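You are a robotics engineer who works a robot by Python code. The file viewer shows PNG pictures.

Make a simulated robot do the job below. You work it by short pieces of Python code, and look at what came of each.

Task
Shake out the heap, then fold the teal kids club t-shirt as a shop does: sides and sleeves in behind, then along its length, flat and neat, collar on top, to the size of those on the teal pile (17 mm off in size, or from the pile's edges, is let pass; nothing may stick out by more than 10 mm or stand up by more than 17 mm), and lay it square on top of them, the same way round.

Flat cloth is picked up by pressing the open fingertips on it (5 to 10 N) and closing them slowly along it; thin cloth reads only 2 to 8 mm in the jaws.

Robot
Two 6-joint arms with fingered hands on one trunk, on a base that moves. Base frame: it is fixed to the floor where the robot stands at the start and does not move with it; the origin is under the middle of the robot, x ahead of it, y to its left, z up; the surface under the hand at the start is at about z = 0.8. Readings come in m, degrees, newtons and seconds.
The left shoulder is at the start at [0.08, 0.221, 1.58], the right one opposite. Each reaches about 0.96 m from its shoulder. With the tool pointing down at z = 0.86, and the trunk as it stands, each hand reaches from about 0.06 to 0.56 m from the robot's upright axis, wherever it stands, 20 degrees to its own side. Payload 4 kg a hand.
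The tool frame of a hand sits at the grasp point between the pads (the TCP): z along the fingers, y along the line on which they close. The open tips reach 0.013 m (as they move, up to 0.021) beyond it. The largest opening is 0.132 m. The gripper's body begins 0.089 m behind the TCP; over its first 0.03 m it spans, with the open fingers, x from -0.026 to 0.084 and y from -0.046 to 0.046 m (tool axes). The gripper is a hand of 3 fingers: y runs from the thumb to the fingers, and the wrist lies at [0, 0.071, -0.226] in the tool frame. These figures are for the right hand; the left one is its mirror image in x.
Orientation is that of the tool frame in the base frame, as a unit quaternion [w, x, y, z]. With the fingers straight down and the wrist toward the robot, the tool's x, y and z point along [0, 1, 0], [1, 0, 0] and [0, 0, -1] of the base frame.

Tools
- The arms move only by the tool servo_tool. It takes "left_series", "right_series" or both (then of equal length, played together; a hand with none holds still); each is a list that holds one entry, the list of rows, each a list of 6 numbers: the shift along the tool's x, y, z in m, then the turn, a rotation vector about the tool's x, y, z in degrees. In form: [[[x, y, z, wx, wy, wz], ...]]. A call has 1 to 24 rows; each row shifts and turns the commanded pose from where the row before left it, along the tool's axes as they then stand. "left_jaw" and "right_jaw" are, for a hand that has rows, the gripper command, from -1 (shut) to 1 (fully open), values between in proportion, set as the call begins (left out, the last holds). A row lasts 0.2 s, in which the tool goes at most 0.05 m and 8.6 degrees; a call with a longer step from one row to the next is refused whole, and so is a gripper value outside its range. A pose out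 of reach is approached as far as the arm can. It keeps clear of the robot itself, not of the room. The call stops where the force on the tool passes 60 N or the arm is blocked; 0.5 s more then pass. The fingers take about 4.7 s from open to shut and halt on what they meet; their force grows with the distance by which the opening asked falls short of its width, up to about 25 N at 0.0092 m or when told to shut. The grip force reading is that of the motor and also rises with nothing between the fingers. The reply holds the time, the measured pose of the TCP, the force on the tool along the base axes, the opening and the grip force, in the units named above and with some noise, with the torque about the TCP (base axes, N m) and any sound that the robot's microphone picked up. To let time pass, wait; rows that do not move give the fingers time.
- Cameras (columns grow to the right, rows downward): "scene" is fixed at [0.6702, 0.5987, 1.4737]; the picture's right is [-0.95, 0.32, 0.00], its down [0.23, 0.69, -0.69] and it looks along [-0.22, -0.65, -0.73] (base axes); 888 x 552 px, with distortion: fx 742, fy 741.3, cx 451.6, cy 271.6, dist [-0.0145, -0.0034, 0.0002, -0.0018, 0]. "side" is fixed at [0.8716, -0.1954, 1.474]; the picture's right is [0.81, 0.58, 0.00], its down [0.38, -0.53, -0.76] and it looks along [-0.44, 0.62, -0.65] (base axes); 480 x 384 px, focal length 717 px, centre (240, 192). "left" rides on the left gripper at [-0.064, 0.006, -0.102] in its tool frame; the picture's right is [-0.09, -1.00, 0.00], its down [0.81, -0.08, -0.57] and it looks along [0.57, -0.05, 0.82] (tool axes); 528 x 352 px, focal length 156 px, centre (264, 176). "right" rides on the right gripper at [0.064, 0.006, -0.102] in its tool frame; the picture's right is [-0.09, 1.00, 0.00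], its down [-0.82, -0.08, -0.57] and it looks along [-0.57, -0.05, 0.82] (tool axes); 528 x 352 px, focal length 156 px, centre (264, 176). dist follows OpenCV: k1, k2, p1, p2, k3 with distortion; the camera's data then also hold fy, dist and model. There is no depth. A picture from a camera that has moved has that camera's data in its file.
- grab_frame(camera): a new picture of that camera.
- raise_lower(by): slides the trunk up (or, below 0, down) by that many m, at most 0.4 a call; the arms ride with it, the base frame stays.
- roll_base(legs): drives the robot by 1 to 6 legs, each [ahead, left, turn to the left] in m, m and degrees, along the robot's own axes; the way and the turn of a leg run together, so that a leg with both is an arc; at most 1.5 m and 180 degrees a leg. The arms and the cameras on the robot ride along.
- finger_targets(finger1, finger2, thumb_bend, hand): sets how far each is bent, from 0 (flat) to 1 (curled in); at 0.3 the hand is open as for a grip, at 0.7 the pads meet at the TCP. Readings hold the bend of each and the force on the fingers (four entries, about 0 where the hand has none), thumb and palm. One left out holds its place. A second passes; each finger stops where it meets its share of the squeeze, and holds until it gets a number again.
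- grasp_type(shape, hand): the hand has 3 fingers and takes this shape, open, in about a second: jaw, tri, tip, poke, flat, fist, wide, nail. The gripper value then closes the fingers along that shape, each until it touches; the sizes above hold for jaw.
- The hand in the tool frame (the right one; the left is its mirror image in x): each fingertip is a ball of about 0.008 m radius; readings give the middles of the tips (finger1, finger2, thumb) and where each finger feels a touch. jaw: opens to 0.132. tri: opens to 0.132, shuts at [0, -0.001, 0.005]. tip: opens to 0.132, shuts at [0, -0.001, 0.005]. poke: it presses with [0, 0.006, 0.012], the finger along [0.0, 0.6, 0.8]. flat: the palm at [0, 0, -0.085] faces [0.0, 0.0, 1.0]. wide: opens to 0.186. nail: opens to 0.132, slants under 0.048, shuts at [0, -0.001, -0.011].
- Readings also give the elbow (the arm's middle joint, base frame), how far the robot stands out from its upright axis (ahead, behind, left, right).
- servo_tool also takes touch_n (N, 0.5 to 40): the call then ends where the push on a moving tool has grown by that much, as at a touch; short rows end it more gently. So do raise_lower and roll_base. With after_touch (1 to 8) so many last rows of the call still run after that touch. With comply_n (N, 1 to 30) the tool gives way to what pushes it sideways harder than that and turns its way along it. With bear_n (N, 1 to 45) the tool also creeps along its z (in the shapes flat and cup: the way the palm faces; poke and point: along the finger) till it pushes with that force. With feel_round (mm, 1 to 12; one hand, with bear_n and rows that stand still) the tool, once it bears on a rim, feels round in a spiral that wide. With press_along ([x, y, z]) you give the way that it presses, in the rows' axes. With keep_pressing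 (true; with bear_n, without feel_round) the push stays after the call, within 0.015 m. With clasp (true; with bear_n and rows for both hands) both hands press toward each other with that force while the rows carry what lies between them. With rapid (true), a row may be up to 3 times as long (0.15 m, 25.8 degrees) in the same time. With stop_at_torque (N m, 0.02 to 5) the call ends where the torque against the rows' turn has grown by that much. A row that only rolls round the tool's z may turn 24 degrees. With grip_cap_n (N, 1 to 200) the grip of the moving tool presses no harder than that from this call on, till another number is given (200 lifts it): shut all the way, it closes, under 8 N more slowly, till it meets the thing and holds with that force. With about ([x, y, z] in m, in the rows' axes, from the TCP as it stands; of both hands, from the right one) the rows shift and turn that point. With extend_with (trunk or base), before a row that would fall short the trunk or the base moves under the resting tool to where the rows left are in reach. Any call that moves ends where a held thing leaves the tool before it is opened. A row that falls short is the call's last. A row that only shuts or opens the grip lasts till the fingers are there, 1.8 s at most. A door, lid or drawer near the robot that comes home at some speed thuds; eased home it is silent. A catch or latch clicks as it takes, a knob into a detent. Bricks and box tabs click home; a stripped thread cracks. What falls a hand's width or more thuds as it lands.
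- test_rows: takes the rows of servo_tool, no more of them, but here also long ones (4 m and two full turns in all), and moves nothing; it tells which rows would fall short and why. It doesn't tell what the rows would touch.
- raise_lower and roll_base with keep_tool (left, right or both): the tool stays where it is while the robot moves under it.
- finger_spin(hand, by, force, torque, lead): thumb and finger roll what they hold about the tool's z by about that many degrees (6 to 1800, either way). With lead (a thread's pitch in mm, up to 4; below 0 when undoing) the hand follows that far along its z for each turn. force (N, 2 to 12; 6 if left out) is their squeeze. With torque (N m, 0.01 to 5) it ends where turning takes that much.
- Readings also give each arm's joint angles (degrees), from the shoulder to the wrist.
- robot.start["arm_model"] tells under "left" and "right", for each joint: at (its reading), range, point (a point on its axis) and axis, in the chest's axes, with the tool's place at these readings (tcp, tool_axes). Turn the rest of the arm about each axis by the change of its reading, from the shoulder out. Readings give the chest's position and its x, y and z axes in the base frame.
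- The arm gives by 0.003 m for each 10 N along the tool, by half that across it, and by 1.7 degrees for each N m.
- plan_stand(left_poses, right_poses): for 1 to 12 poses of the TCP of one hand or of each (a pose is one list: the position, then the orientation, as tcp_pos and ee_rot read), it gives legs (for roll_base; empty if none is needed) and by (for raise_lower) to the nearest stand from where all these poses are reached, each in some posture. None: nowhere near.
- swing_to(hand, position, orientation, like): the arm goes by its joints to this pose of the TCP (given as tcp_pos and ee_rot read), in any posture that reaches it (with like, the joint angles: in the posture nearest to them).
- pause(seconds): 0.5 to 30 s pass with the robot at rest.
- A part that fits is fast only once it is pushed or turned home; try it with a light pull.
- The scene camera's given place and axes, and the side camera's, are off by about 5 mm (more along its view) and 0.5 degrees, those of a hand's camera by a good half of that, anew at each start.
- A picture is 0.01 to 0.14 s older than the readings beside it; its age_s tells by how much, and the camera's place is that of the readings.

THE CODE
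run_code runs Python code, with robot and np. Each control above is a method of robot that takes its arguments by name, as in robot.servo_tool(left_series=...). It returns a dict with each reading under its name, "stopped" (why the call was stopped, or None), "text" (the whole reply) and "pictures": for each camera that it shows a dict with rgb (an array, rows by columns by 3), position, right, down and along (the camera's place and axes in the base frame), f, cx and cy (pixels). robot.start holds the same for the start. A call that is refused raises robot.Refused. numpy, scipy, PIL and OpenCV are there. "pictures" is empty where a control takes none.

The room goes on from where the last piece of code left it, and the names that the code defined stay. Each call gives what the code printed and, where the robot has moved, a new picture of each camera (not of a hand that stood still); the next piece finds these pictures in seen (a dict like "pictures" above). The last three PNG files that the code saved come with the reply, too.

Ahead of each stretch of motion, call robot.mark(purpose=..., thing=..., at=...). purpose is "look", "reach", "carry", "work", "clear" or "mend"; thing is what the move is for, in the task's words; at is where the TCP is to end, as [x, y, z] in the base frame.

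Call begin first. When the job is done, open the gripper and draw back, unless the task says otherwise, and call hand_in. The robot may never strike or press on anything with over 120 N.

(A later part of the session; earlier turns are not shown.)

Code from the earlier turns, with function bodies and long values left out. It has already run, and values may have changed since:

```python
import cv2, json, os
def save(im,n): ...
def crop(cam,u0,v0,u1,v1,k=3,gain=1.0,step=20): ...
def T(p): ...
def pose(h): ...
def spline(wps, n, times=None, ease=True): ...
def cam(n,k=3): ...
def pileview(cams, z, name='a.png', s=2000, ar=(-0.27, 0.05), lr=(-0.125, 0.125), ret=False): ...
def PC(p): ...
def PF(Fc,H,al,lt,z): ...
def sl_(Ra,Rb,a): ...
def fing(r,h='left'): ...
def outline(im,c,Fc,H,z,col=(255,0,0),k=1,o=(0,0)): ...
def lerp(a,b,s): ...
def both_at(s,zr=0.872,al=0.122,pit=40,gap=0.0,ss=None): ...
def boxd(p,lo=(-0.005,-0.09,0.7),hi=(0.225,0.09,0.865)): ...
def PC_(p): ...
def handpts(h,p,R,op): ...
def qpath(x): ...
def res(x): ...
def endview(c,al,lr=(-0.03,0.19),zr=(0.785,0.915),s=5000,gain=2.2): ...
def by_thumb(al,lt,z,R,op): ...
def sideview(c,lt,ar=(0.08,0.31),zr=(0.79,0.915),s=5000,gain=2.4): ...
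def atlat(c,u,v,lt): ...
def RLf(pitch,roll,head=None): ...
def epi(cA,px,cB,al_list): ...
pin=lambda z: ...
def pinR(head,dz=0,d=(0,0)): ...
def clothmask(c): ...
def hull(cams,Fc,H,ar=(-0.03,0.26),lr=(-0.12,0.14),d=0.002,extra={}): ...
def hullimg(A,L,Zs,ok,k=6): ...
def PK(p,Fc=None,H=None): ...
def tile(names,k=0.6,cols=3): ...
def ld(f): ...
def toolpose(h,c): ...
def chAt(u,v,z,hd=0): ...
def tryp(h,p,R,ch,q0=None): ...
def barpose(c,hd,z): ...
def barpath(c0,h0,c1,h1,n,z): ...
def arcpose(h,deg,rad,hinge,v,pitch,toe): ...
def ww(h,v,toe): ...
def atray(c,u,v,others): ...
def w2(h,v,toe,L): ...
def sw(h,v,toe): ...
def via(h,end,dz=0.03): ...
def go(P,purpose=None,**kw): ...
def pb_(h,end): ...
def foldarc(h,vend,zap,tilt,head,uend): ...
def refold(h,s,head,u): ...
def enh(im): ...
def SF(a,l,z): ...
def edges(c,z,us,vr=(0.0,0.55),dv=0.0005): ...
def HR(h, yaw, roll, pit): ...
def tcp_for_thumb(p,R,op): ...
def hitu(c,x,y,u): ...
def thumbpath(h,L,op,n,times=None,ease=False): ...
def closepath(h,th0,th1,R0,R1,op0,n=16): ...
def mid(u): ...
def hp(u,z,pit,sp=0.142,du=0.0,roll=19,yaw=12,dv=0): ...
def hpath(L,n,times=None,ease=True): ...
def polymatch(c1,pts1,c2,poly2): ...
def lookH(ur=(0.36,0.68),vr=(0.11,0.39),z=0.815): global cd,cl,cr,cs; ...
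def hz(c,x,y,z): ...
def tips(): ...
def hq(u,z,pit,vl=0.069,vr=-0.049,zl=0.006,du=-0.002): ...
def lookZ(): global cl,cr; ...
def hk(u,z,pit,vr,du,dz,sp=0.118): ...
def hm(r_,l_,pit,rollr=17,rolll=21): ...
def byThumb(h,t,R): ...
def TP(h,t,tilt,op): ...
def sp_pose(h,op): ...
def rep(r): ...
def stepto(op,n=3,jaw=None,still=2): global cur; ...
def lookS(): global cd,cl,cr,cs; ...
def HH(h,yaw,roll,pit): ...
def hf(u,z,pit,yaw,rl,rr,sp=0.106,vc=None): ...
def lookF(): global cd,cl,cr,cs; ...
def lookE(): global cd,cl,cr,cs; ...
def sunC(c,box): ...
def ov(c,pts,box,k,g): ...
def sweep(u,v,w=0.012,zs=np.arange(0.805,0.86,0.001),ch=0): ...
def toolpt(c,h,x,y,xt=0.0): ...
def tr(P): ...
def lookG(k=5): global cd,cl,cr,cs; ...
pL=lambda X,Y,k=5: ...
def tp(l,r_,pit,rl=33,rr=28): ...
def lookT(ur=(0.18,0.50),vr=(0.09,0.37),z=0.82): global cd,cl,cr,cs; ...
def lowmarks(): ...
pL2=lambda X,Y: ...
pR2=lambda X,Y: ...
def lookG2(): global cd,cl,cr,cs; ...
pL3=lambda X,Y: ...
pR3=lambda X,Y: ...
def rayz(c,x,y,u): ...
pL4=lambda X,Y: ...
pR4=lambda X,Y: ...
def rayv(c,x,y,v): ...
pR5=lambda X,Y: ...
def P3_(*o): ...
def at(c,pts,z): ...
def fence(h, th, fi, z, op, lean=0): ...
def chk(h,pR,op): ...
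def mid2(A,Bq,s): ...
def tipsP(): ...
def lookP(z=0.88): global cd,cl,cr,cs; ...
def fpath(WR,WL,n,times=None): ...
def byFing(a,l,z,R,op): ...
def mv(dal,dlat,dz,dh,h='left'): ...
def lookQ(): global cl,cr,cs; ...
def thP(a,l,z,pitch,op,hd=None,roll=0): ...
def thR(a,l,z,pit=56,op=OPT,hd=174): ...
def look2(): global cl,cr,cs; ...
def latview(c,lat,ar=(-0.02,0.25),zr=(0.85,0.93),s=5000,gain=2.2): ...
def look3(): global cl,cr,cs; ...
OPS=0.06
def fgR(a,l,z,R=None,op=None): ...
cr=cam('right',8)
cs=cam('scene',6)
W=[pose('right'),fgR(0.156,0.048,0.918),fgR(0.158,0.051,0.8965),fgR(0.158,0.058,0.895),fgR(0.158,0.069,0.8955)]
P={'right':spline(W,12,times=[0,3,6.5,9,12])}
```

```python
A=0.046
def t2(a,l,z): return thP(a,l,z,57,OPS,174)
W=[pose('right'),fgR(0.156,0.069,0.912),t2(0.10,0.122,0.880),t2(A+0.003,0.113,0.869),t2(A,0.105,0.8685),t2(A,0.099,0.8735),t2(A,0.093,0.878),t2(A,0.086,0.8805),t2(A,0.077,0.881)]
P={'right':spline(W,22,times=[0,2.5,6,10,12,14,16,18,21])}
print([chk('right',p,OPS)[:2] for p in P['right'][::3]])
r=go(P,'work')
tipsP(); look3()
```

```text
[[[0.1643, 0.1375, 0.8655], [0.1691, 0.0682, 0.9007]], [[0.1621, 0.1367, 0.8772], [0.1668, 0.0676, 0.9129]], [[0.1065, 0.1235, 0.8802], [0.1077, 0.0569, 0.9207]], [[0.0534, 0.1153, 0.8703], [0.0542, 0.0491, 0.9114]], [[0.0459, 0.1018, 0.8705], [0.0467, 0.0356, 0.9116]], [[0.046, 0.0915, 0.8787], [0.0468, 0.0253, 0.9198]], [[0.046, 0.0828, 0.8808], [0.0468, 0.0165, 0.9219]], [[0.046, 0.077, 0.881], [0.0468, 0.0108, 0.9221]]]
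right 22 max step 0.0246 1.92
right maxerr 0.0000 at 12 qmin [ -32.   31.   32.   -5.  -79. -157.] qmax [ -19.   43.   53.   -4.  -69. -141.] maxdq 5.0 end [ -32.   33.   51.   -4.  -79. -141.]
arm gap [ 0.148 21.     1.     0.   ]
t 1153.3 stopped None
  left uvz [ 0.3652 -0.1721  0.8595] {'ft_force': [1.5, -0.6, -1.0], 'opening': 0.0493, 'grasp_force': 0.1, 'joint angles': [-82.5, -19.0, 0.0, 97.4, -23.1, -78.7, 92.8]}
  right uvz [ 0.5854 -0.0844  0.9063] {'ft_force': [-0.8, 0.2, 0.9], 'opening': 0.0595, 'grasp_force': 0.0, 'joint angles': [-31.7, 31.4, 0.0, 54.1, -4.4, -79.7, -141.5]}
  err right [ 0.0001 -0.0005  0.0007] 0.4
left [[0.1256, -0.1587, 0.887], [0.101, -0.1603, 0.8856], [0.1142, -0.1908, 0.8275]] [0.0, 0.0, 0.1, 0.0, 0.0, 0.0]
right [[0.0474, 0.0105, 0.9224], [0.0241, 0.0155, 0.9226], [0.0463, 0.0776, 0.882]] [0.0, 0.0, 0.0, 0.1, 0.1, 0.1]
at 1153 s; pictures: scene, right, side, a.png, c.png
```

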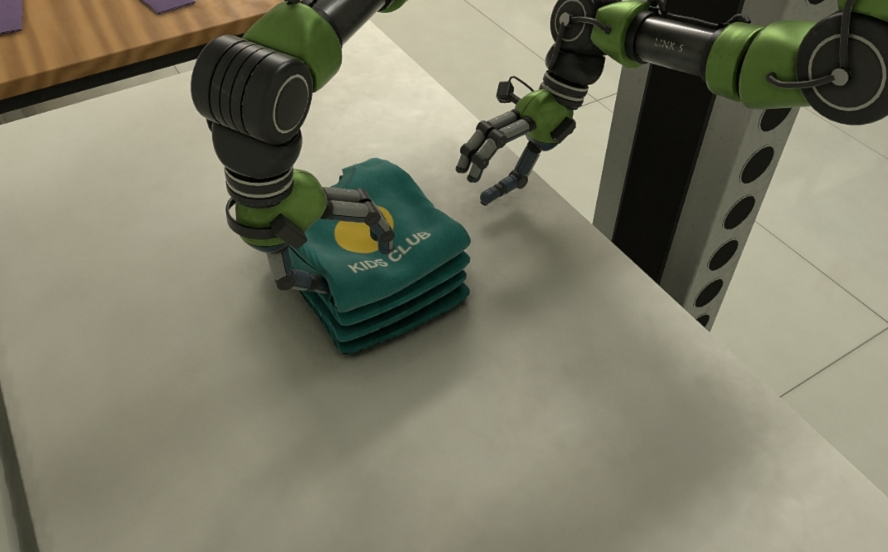

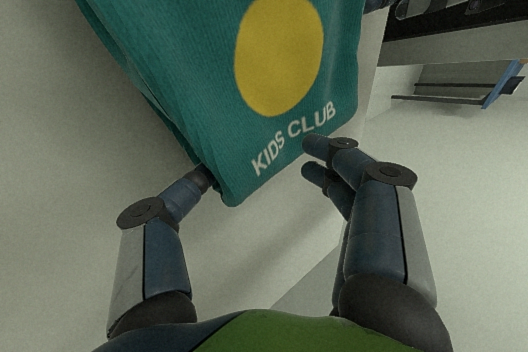

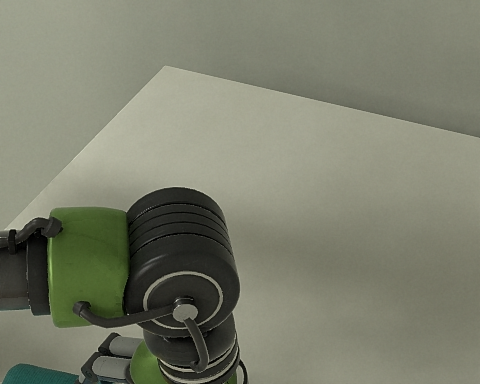

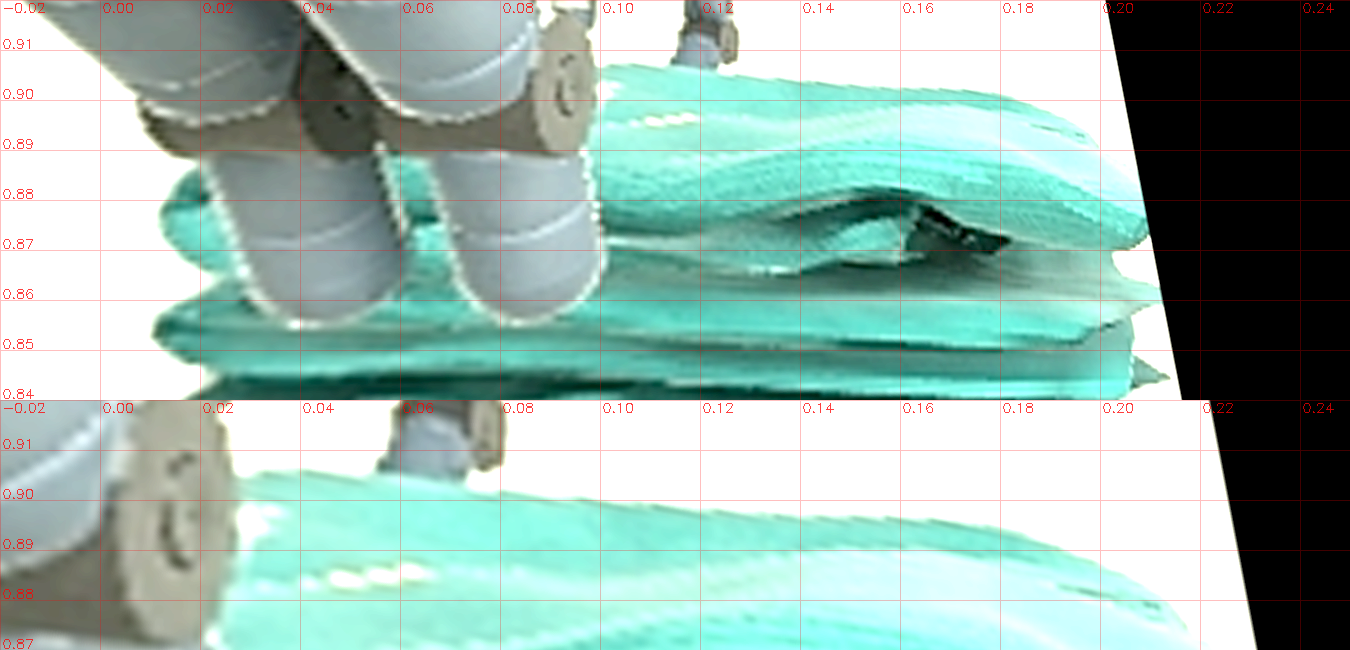

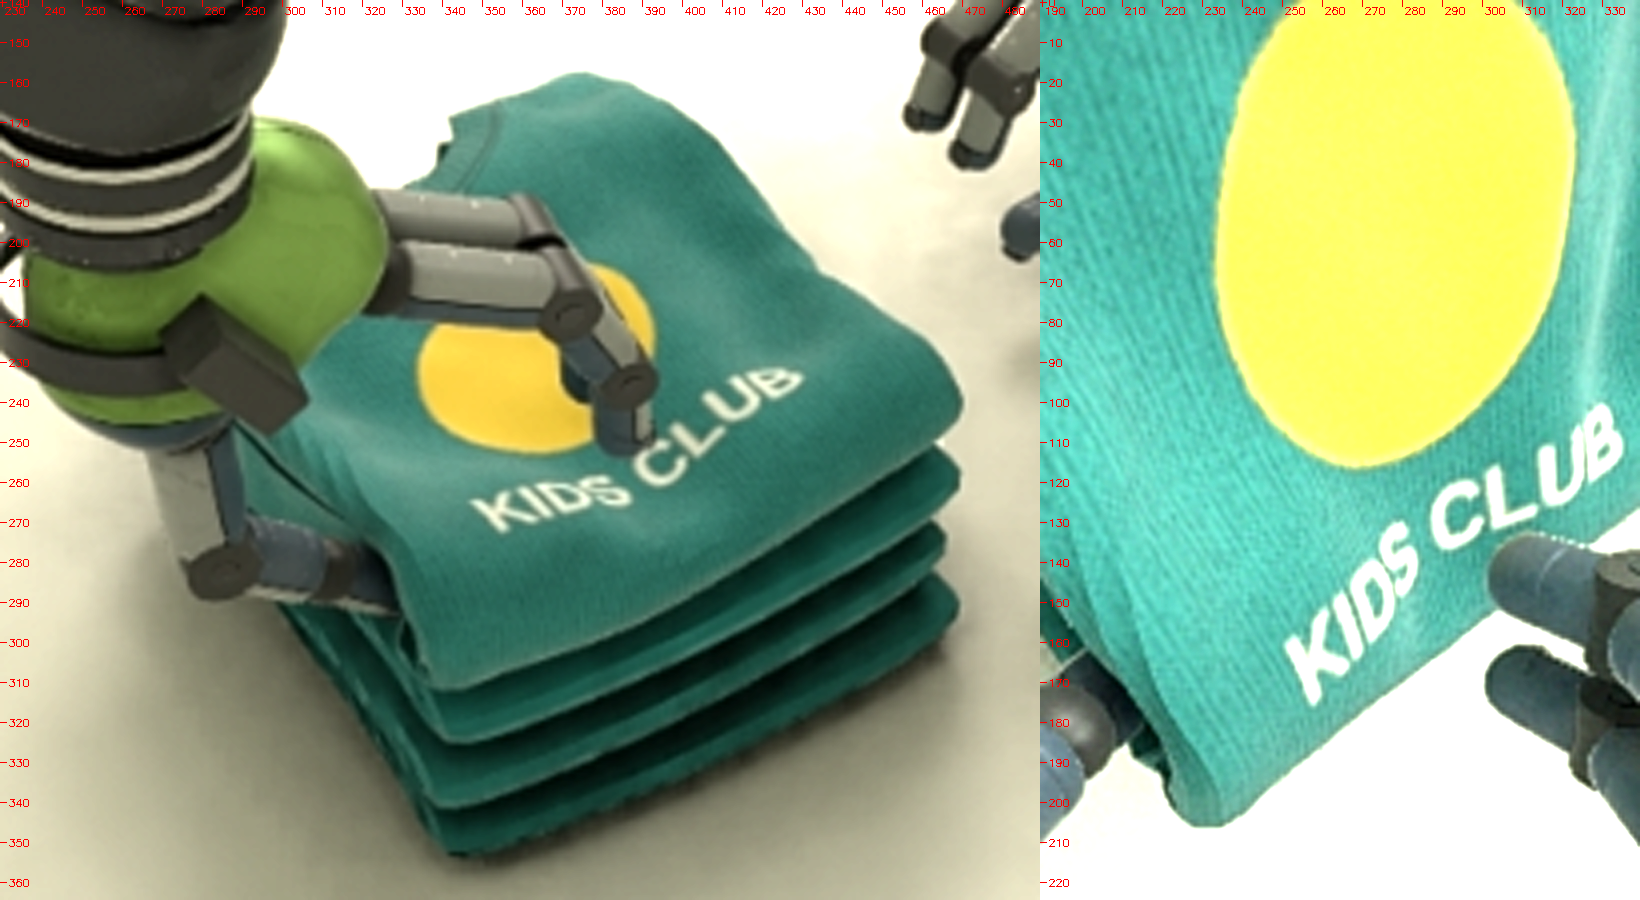

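```python
W=[pose('right'),t2(A,0.085,0.884),t2(A,0.098,0.886),t2(A+0.006,0.112,0.889),t2(0.11,0.112,0.905),fgR(0.15,0.040,0.945)]
P={'right':spline(W,13,times=[0,2.3,5,7,10,13])}
r=go(P,'clear')
tipsP(); look3(); cr=cam('right',8)
print(PC(T(cr['position'])))
pileview([cr,cr],[0.872,0.884],'b.png',4500,ar=(-0.235,0.01),lr=(-0.115,-0.04))
```

```text
right 13 max step 0.029 1.87
right maxerr 0.0000 at 6 qmin [ -31.   25.   41.   -5.  -83. -156.] qmax [ -21.   40.   69.   -4.  -75. -141.] maxdq 6.7 end [ -21.   25.   69.   -5.  -83. -156.]
arm gap [ 0.14 12.    1.    0.  ]
t 1156.5 stopped None
  left uvz [ 0.3652 -0.1723  0.8595] {'ft_force': [1.3, -0.5, -1.1], 'opening': 0.0493, 'grasp_force': 0.1, 'joint angles': [-82.5, -19.0, 0.0, 97.4, -23.1, -78.7, 92.8]}
  right uvz [ 0.6214 -0.1952  0.9313] {'ft_force': [-0.1, 0.7, 1.0], 'opening': 0.0595, 'grasp_force': 0.0, 'joint angles': [-21.0, 24.6, 0.0, 70.1, -4.8, -83.9, -156.0]}
  err right [-0.0001 -0.0006 -0.0003] 0.5
left [[0.1258, -0.1587, 0.887], [0.1012, -0.1602, 0.8856], [0.1144, -0.1908, 0.8275]] [0.0, 0.0, 0.0, 0.0, 0.0, 0.0]
right [[0.1623, 0.0384, 0.9447], [0.1388, 0.0421, 0.9448], [0.1577, 0.1083, 0.9095]] [0.1, 0.1, 0.0, 0.0, 0.0, 0.0]
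[0.2178 0.1093 1.0245]
at 1157 s; pictures: scene, right, side, a.png, c.png, b.png
```

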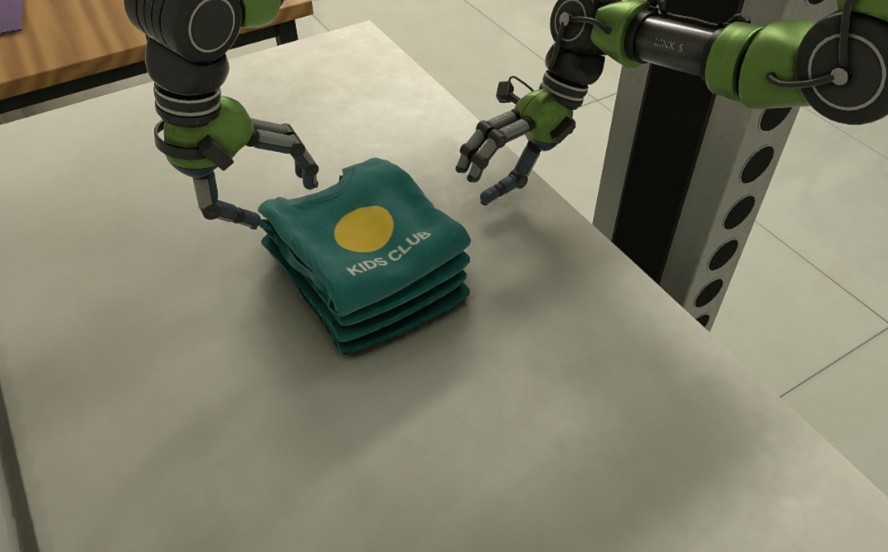

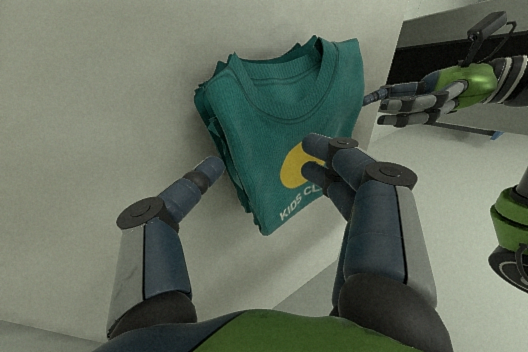

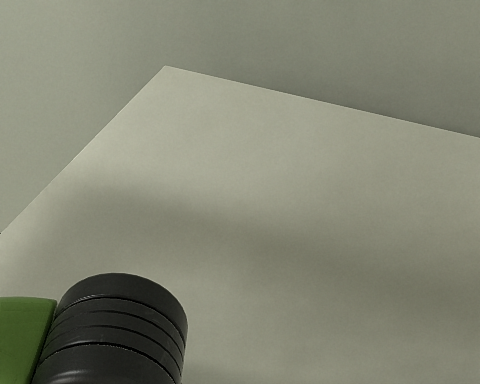

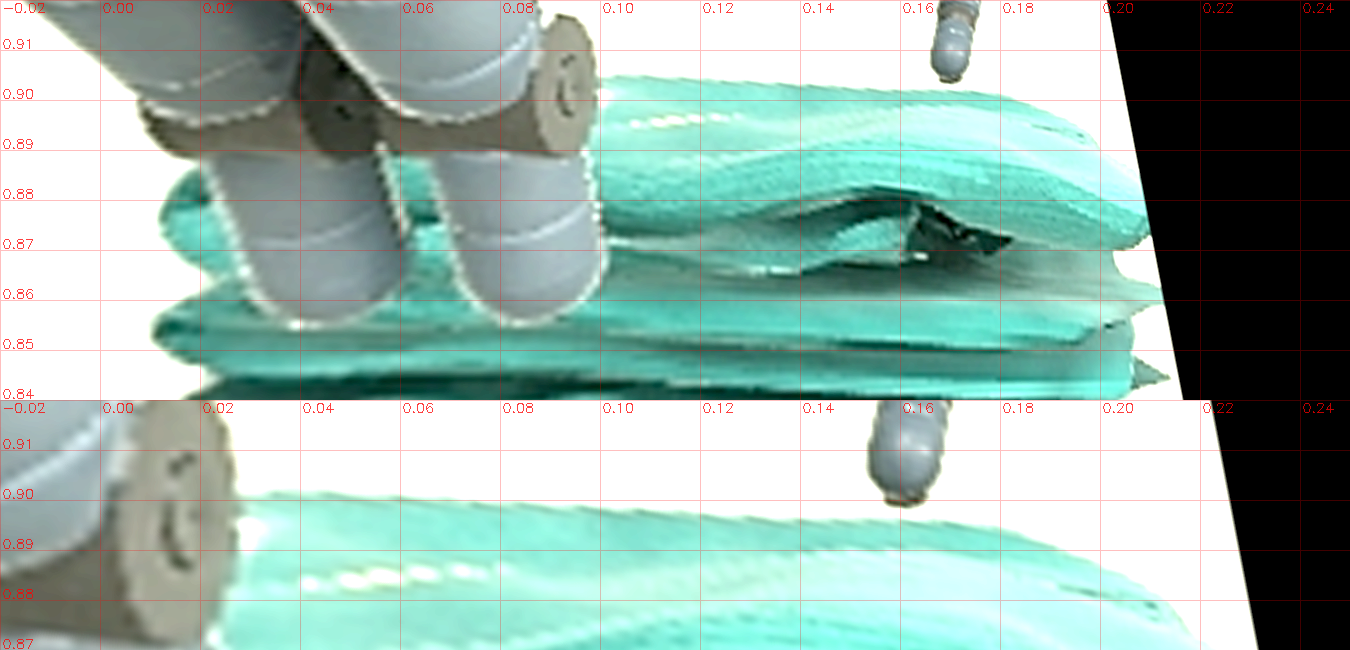

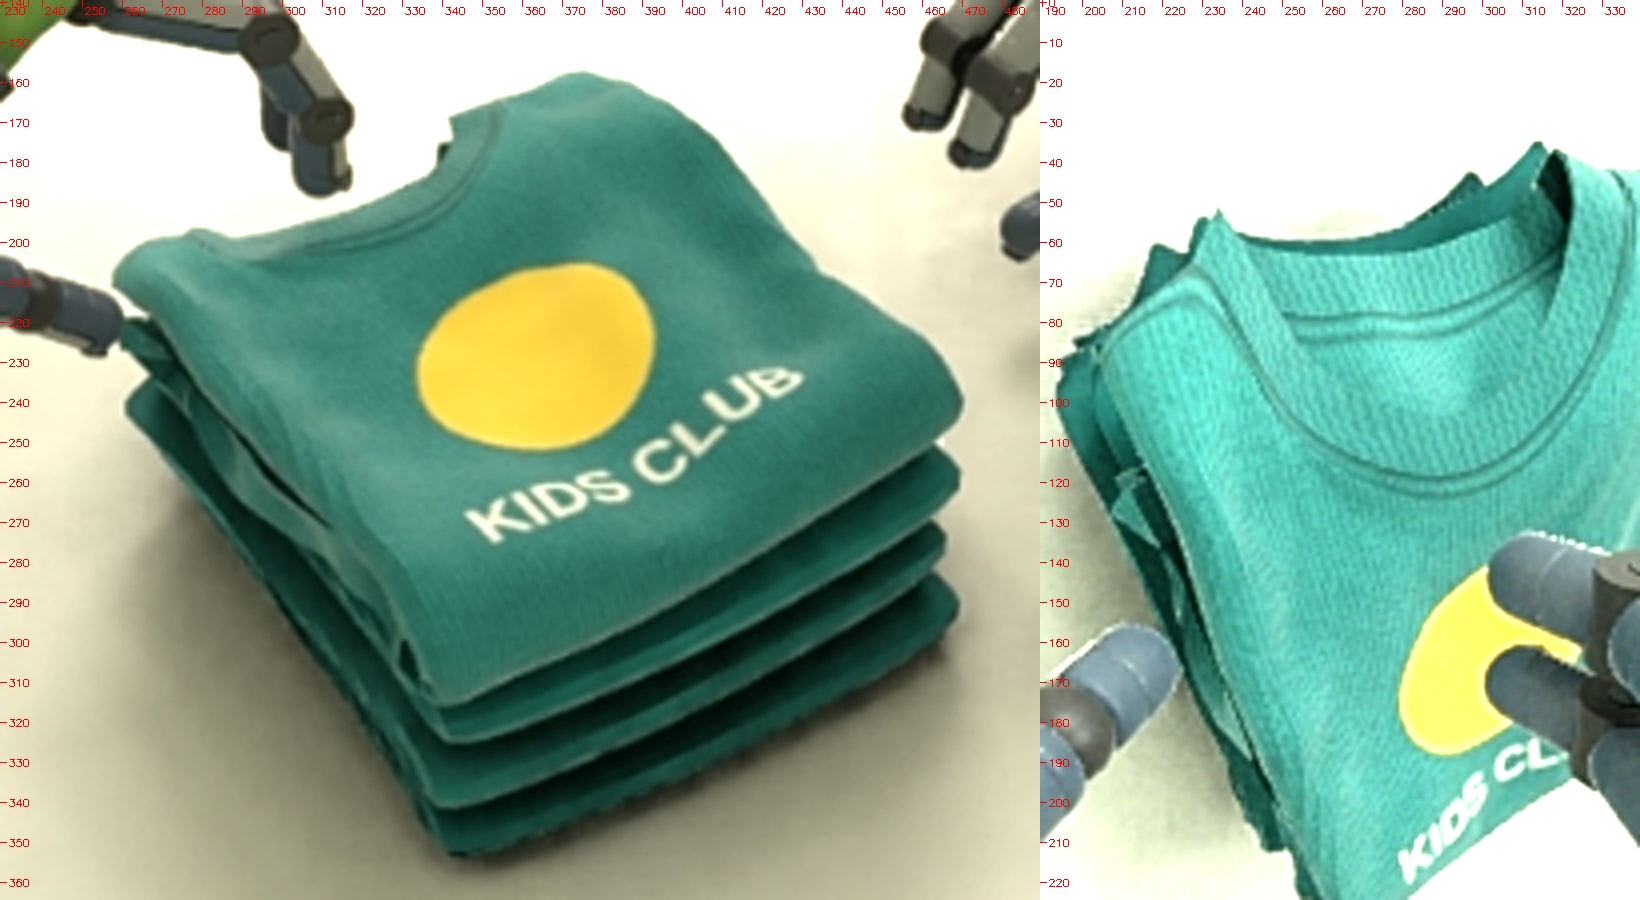

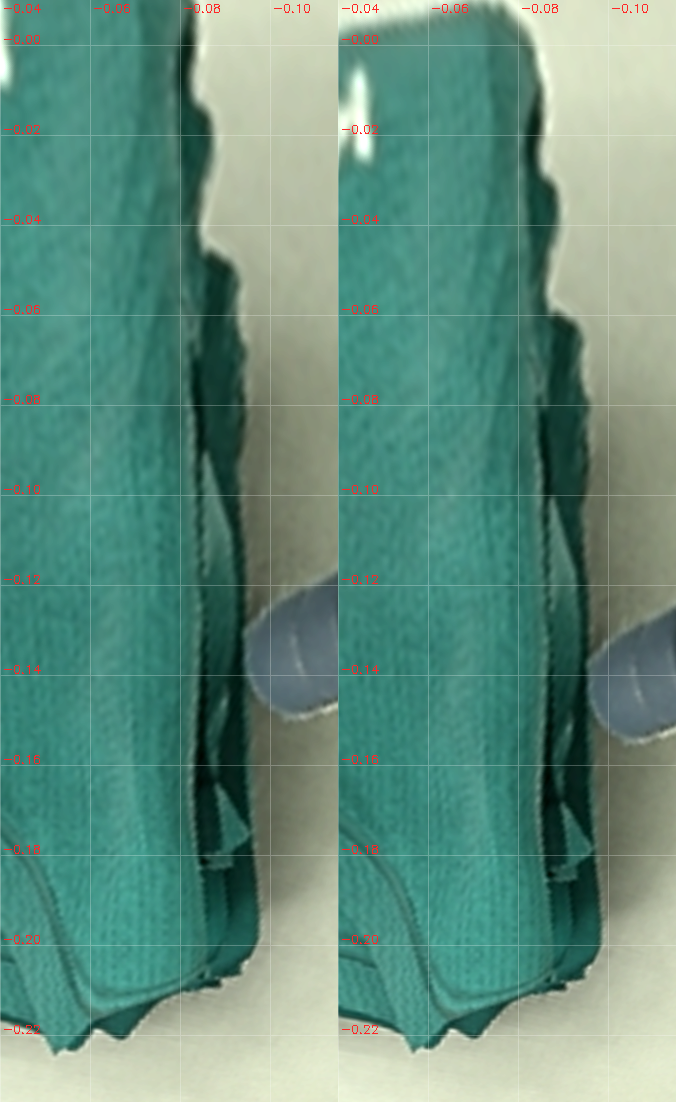

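```python
A=0.182
W=[pose('right'),t2(0.176,0.116,0.888),t2(A,0.111,0.873),t2(A,0.103,0.8745),t2(A,0.096,0.878),t2(A,0.087,0.8805),t2(A,0.075,0.880)]
P={'right':spline(W,16,times=[0,3,6,8,10,12,15.5])}
r=go(P,'work')
tipsP()
cr=cam('right',3); im1=crop(cr,170,60,300,220,5,2.6,10)
W=[pose('right'),t2(A,0.083,0.883),t2(A,0.097,0.885),t2(A-0.004,0.112,0.889),fgR(0.15,0.042,0.943)]
P={'right':spline(W,10,times=[0,2.3,5,7,10])}
r=go(P,'clear')
tipsP(); look3(); cr=cam('right',8)
print(PC(T(cr['position'])))
im2=pileview([cr,cr],[0.872,0.884],'b.png',4500,ar=(-0.235,0.01),lr=(-0.115,-0.04),ret=True)
save(np.hstack([cv2.copyMakeBorder(im1,0,im2.shape[0]-im1.shape[0],0,0,0),im2]),'b.png')
```

```text
right 16 max step 0.0073 1.76
right maxerr 0.0000 at 15 qmin [ -20.   22.   56.   -4.  -84. -156.] qmax [ -17.   30.   68.   -3.  -79. -155.] maxdq 4.2 end [ -18.   22.   68.   -3.  -84. -155.]
arm gap [ 0.134 15.     1.     0.   ]
t 1160.3 stopped None
  left uvz [ 0.3652 -0.1724  0.8595] {'ft_force': [1.4, -0.4, -1.3], 'opening': 0.0493, 'grasp_force': 0.2, 'joint angles': [-82.5, -19.0, 0.0, 97.4, -23.1, -78.7, 92.8]}
  right uvz [ 0.5925 -0.2196  0.9046] {'ft_force': [-0.3, 0.3, 0.9], 'opening': 0.0597, 'grasp_force': 0.0, 'joint angles': [-18.4, 21.2, 0.0, 70.0, -2.9, -84.7, -155.0]}
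  err right [0.0002 0.0002 0.    ] 0.2
left [[0.1259, -0.1587, 0.887], [0.1013, -0.1602, 0.8856], [0.1145, -0.1908, 0.8275]] [0.0, 0.0, 0.0, 0.0, 0.1, 0.0]
right [[0.1827, 0.0087, 0.9208], [0.1594, 0.0138, 0.9209], [0.1817, 0.0757, 0.8802]] [0.0, 0.0, 0.0, 0.0, 0.0, 0.1]
right 10 max step 0.0123 2.13
right maxerr 0.0000 at 4 qmin [ -21.   22.   60.   -5.  -84. -156.] qmax [ -18.   28.   68.   -3.  -82. -155.] maxdq 3.3 end [ -21.   26.   68.   -5.  -83. -156.]
arm gap [0.135 0.    1.    0.   ]
t 1162.7 stopped None
  left uvz [ 0.365  -0.1722  0.8595] {'ft_force': [1.4, -0.2, -1.3], 'opening': 0.0493, 'grasp_force': 0.0, 'joint angles': [-82.5, -19.0, 0.0, 97.4, -23.1, -78.7, 92.8]}
  right uvz [ 0.6225 -0.1954  0.9295] {'ft_force': [-0.8, 0.2, 1.0], 'opening': 0.0597, 'grasp_force': 0.1, 'joint angles': [-21.0, 24.5, 0.0, 70.0, -4.7, -83.3, -156.4]}
  err right [-0.001  -0.0009 -0.0001] 0.2
left [[0.1258, -0.1589, 0.887], [0.1012, -0.1605, 0.8856], [0.1143, -0.1909, 0.8275]] [0.0, 0.0, 0.0, 0.1, 0.0, 0.1]
right [[0.1628, 0.0395, 0.9426], [0.1393, 0.0429, 0.9429], [0.1576, 0.1095, 0.9079]] [0.1, 0.1, 0.1, 0.0, 0.0, 0.0]
[0.218  0.1102 1.0228]
at 1163 s; pictures: scene, side, a.png, c.png, b.png
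```

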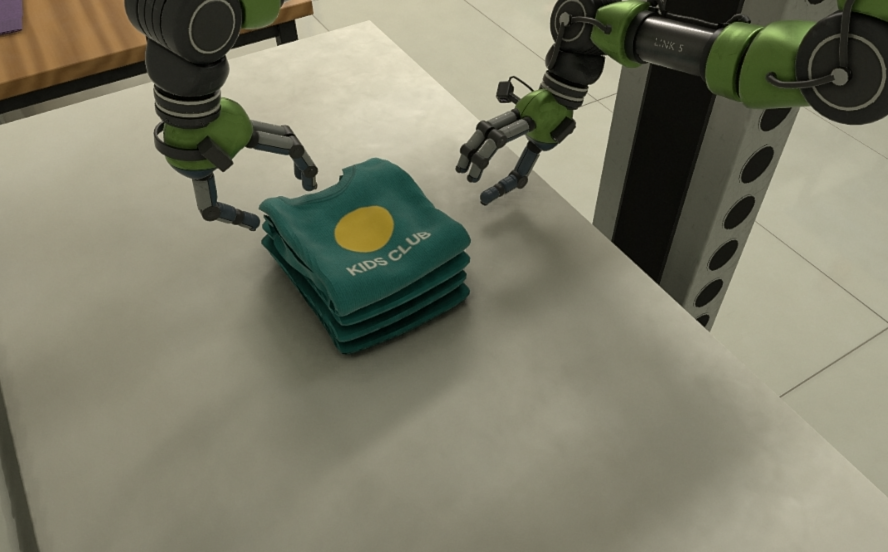

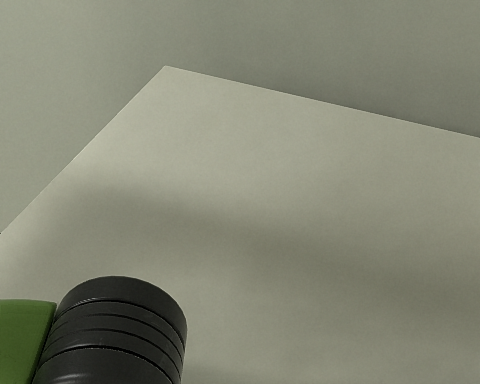

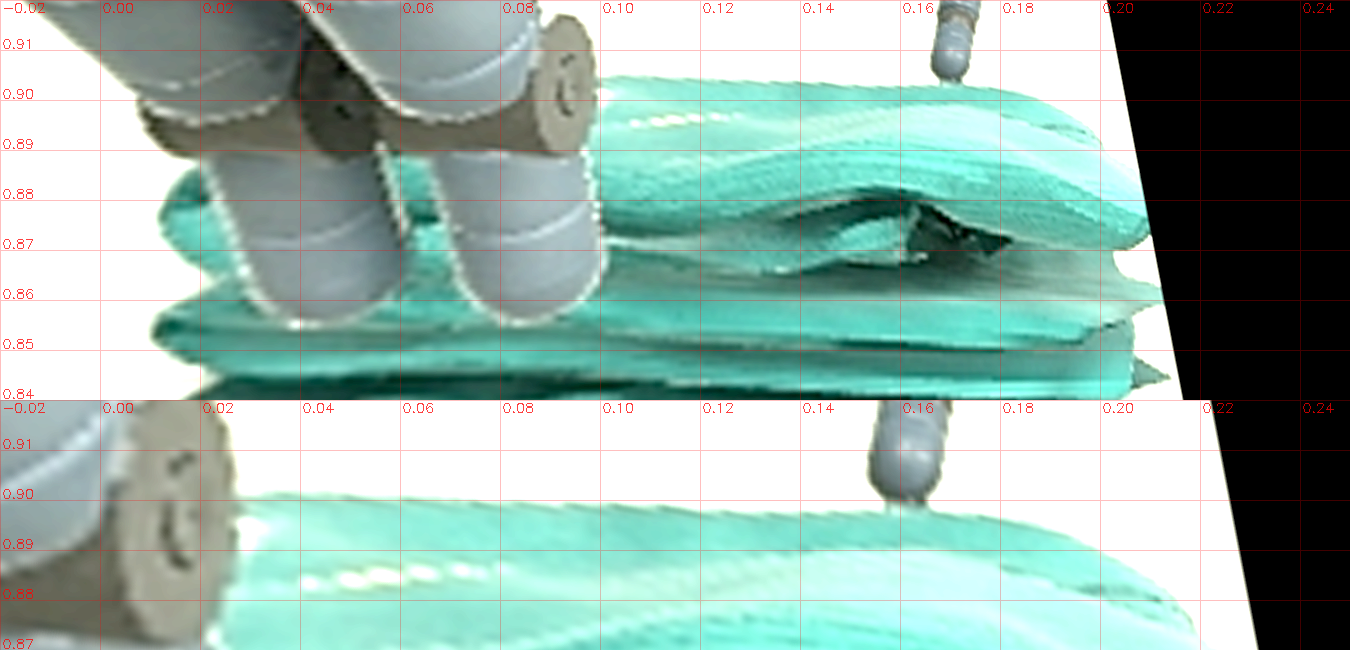

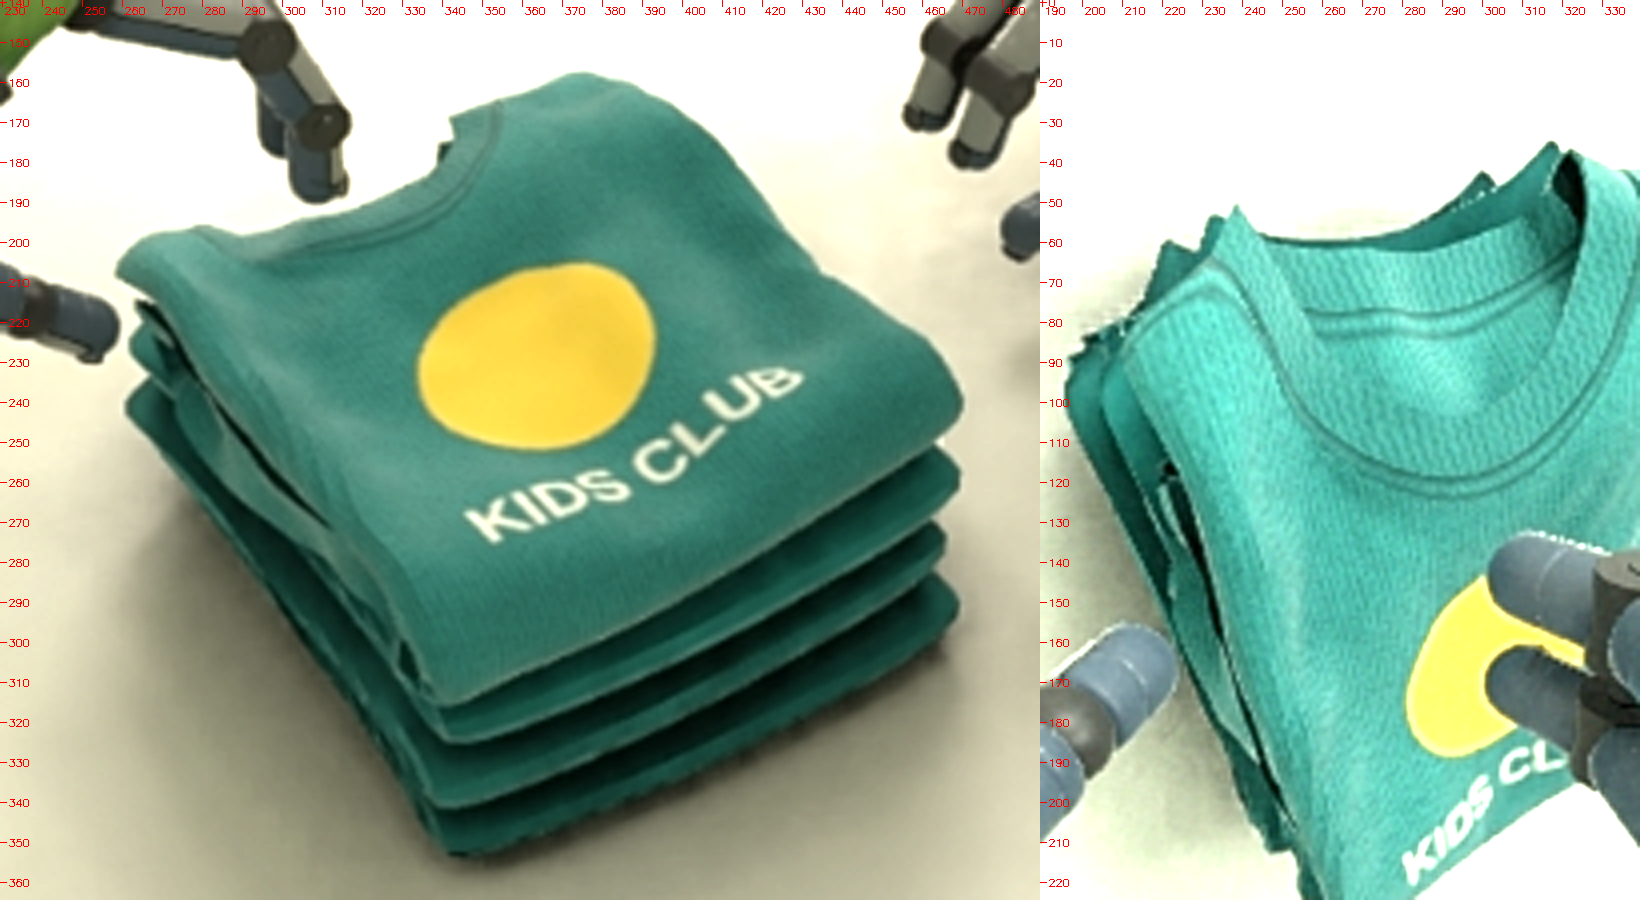

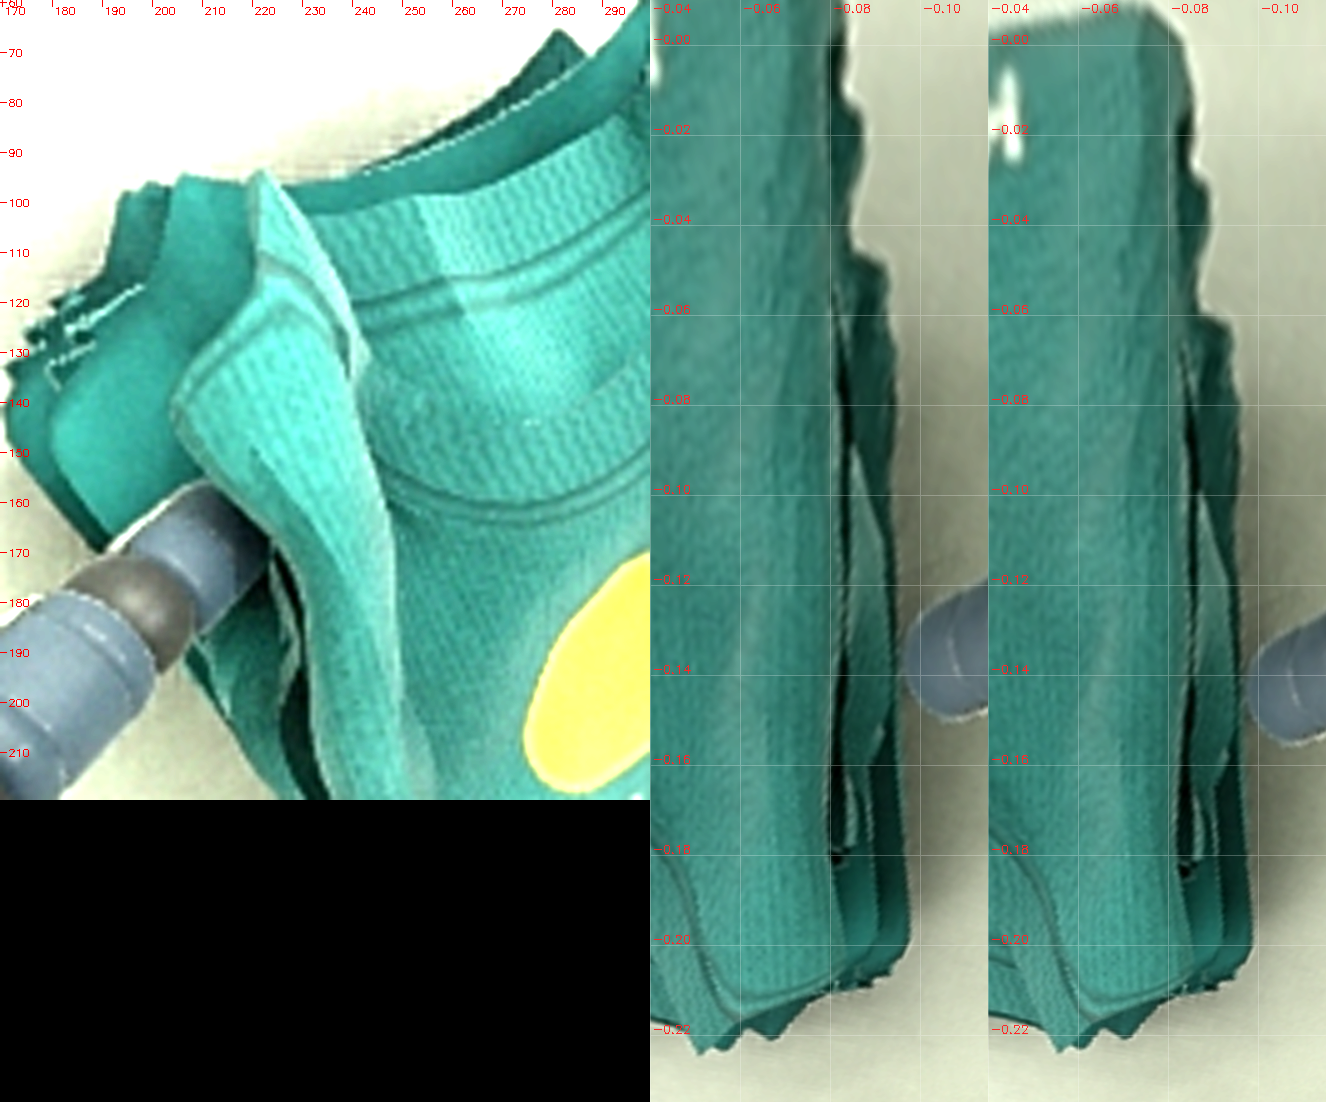

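```python
A=0.132
W=[pose('right'),fgR(A+0.004,0.047,0.915),fgR(A,0.050,0.8935),fgR(A,0.057,0.8915),fgR(A,0.067,0.892)]
P={'right':spline(W,12,times=[0,3,6.5,9,12])}
CS0=cs
r=go(P,'work',touch_n=4)
tipsP(); look3()
pileview([CS0,cs],[0.884,0.884],'b.png',3500,ar=(-0.24,0.02),lr=(-0.12,0.11))
```

```text
right 12 max step 0.0098 0.06
right maxerr 0.0000 at 4 qmin [ -23.   26.   46.   -5.  -81. -156.] qmax [ -21.   34.   66.   -5.  -69. -154.] maxdq 3.9 end [ -22.   34.   46.   -5.  -69. -154.]
arm gap [0.143 0.    1.    0.   ]
t 1166.4 stopped None
  left uvz [ 0.3653 -0.1722  0.8595] {'ft_force': [1.4, -0.5, -1.3], 'opening': 0.0493, 'grasp_force': 0.0, 'joint angles': [-82.5, -19.0, 0.0, 97.4, -23.1, -78.7, 92.8]}
  right uvz [ 0.6482 -0.1743  0.8786] {'ft_force': [-0.9, -0.2, 0.8], 'opening': 0.0597, 'grasp_force': 0.0, 'joint angles': [-22.0, 32.7, 0.0, 48.0, -5.2, -69.9, -153.7]}
  err right [0.001  0.0006 0.    ] 0.3
left [[0.1257, -0.1587, 0.887], [0.1011, -0.1602, 0.8856], [0.1143, -0.1907, 0.8275]] [0.1, 0.1, 0.0, 0.0, 0.0, 0.1]
right [[0.1433, 0.0665, 0.8917], [0.1197, 0.0701, 0.892], [0.1385, 0.1365, 0.8569]] [0.0, 0.0, 0.0, 0.0, 0.1, 0.0]
at 1166 s; pictures: scene, right, side, a.png, c.png, b.png
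```

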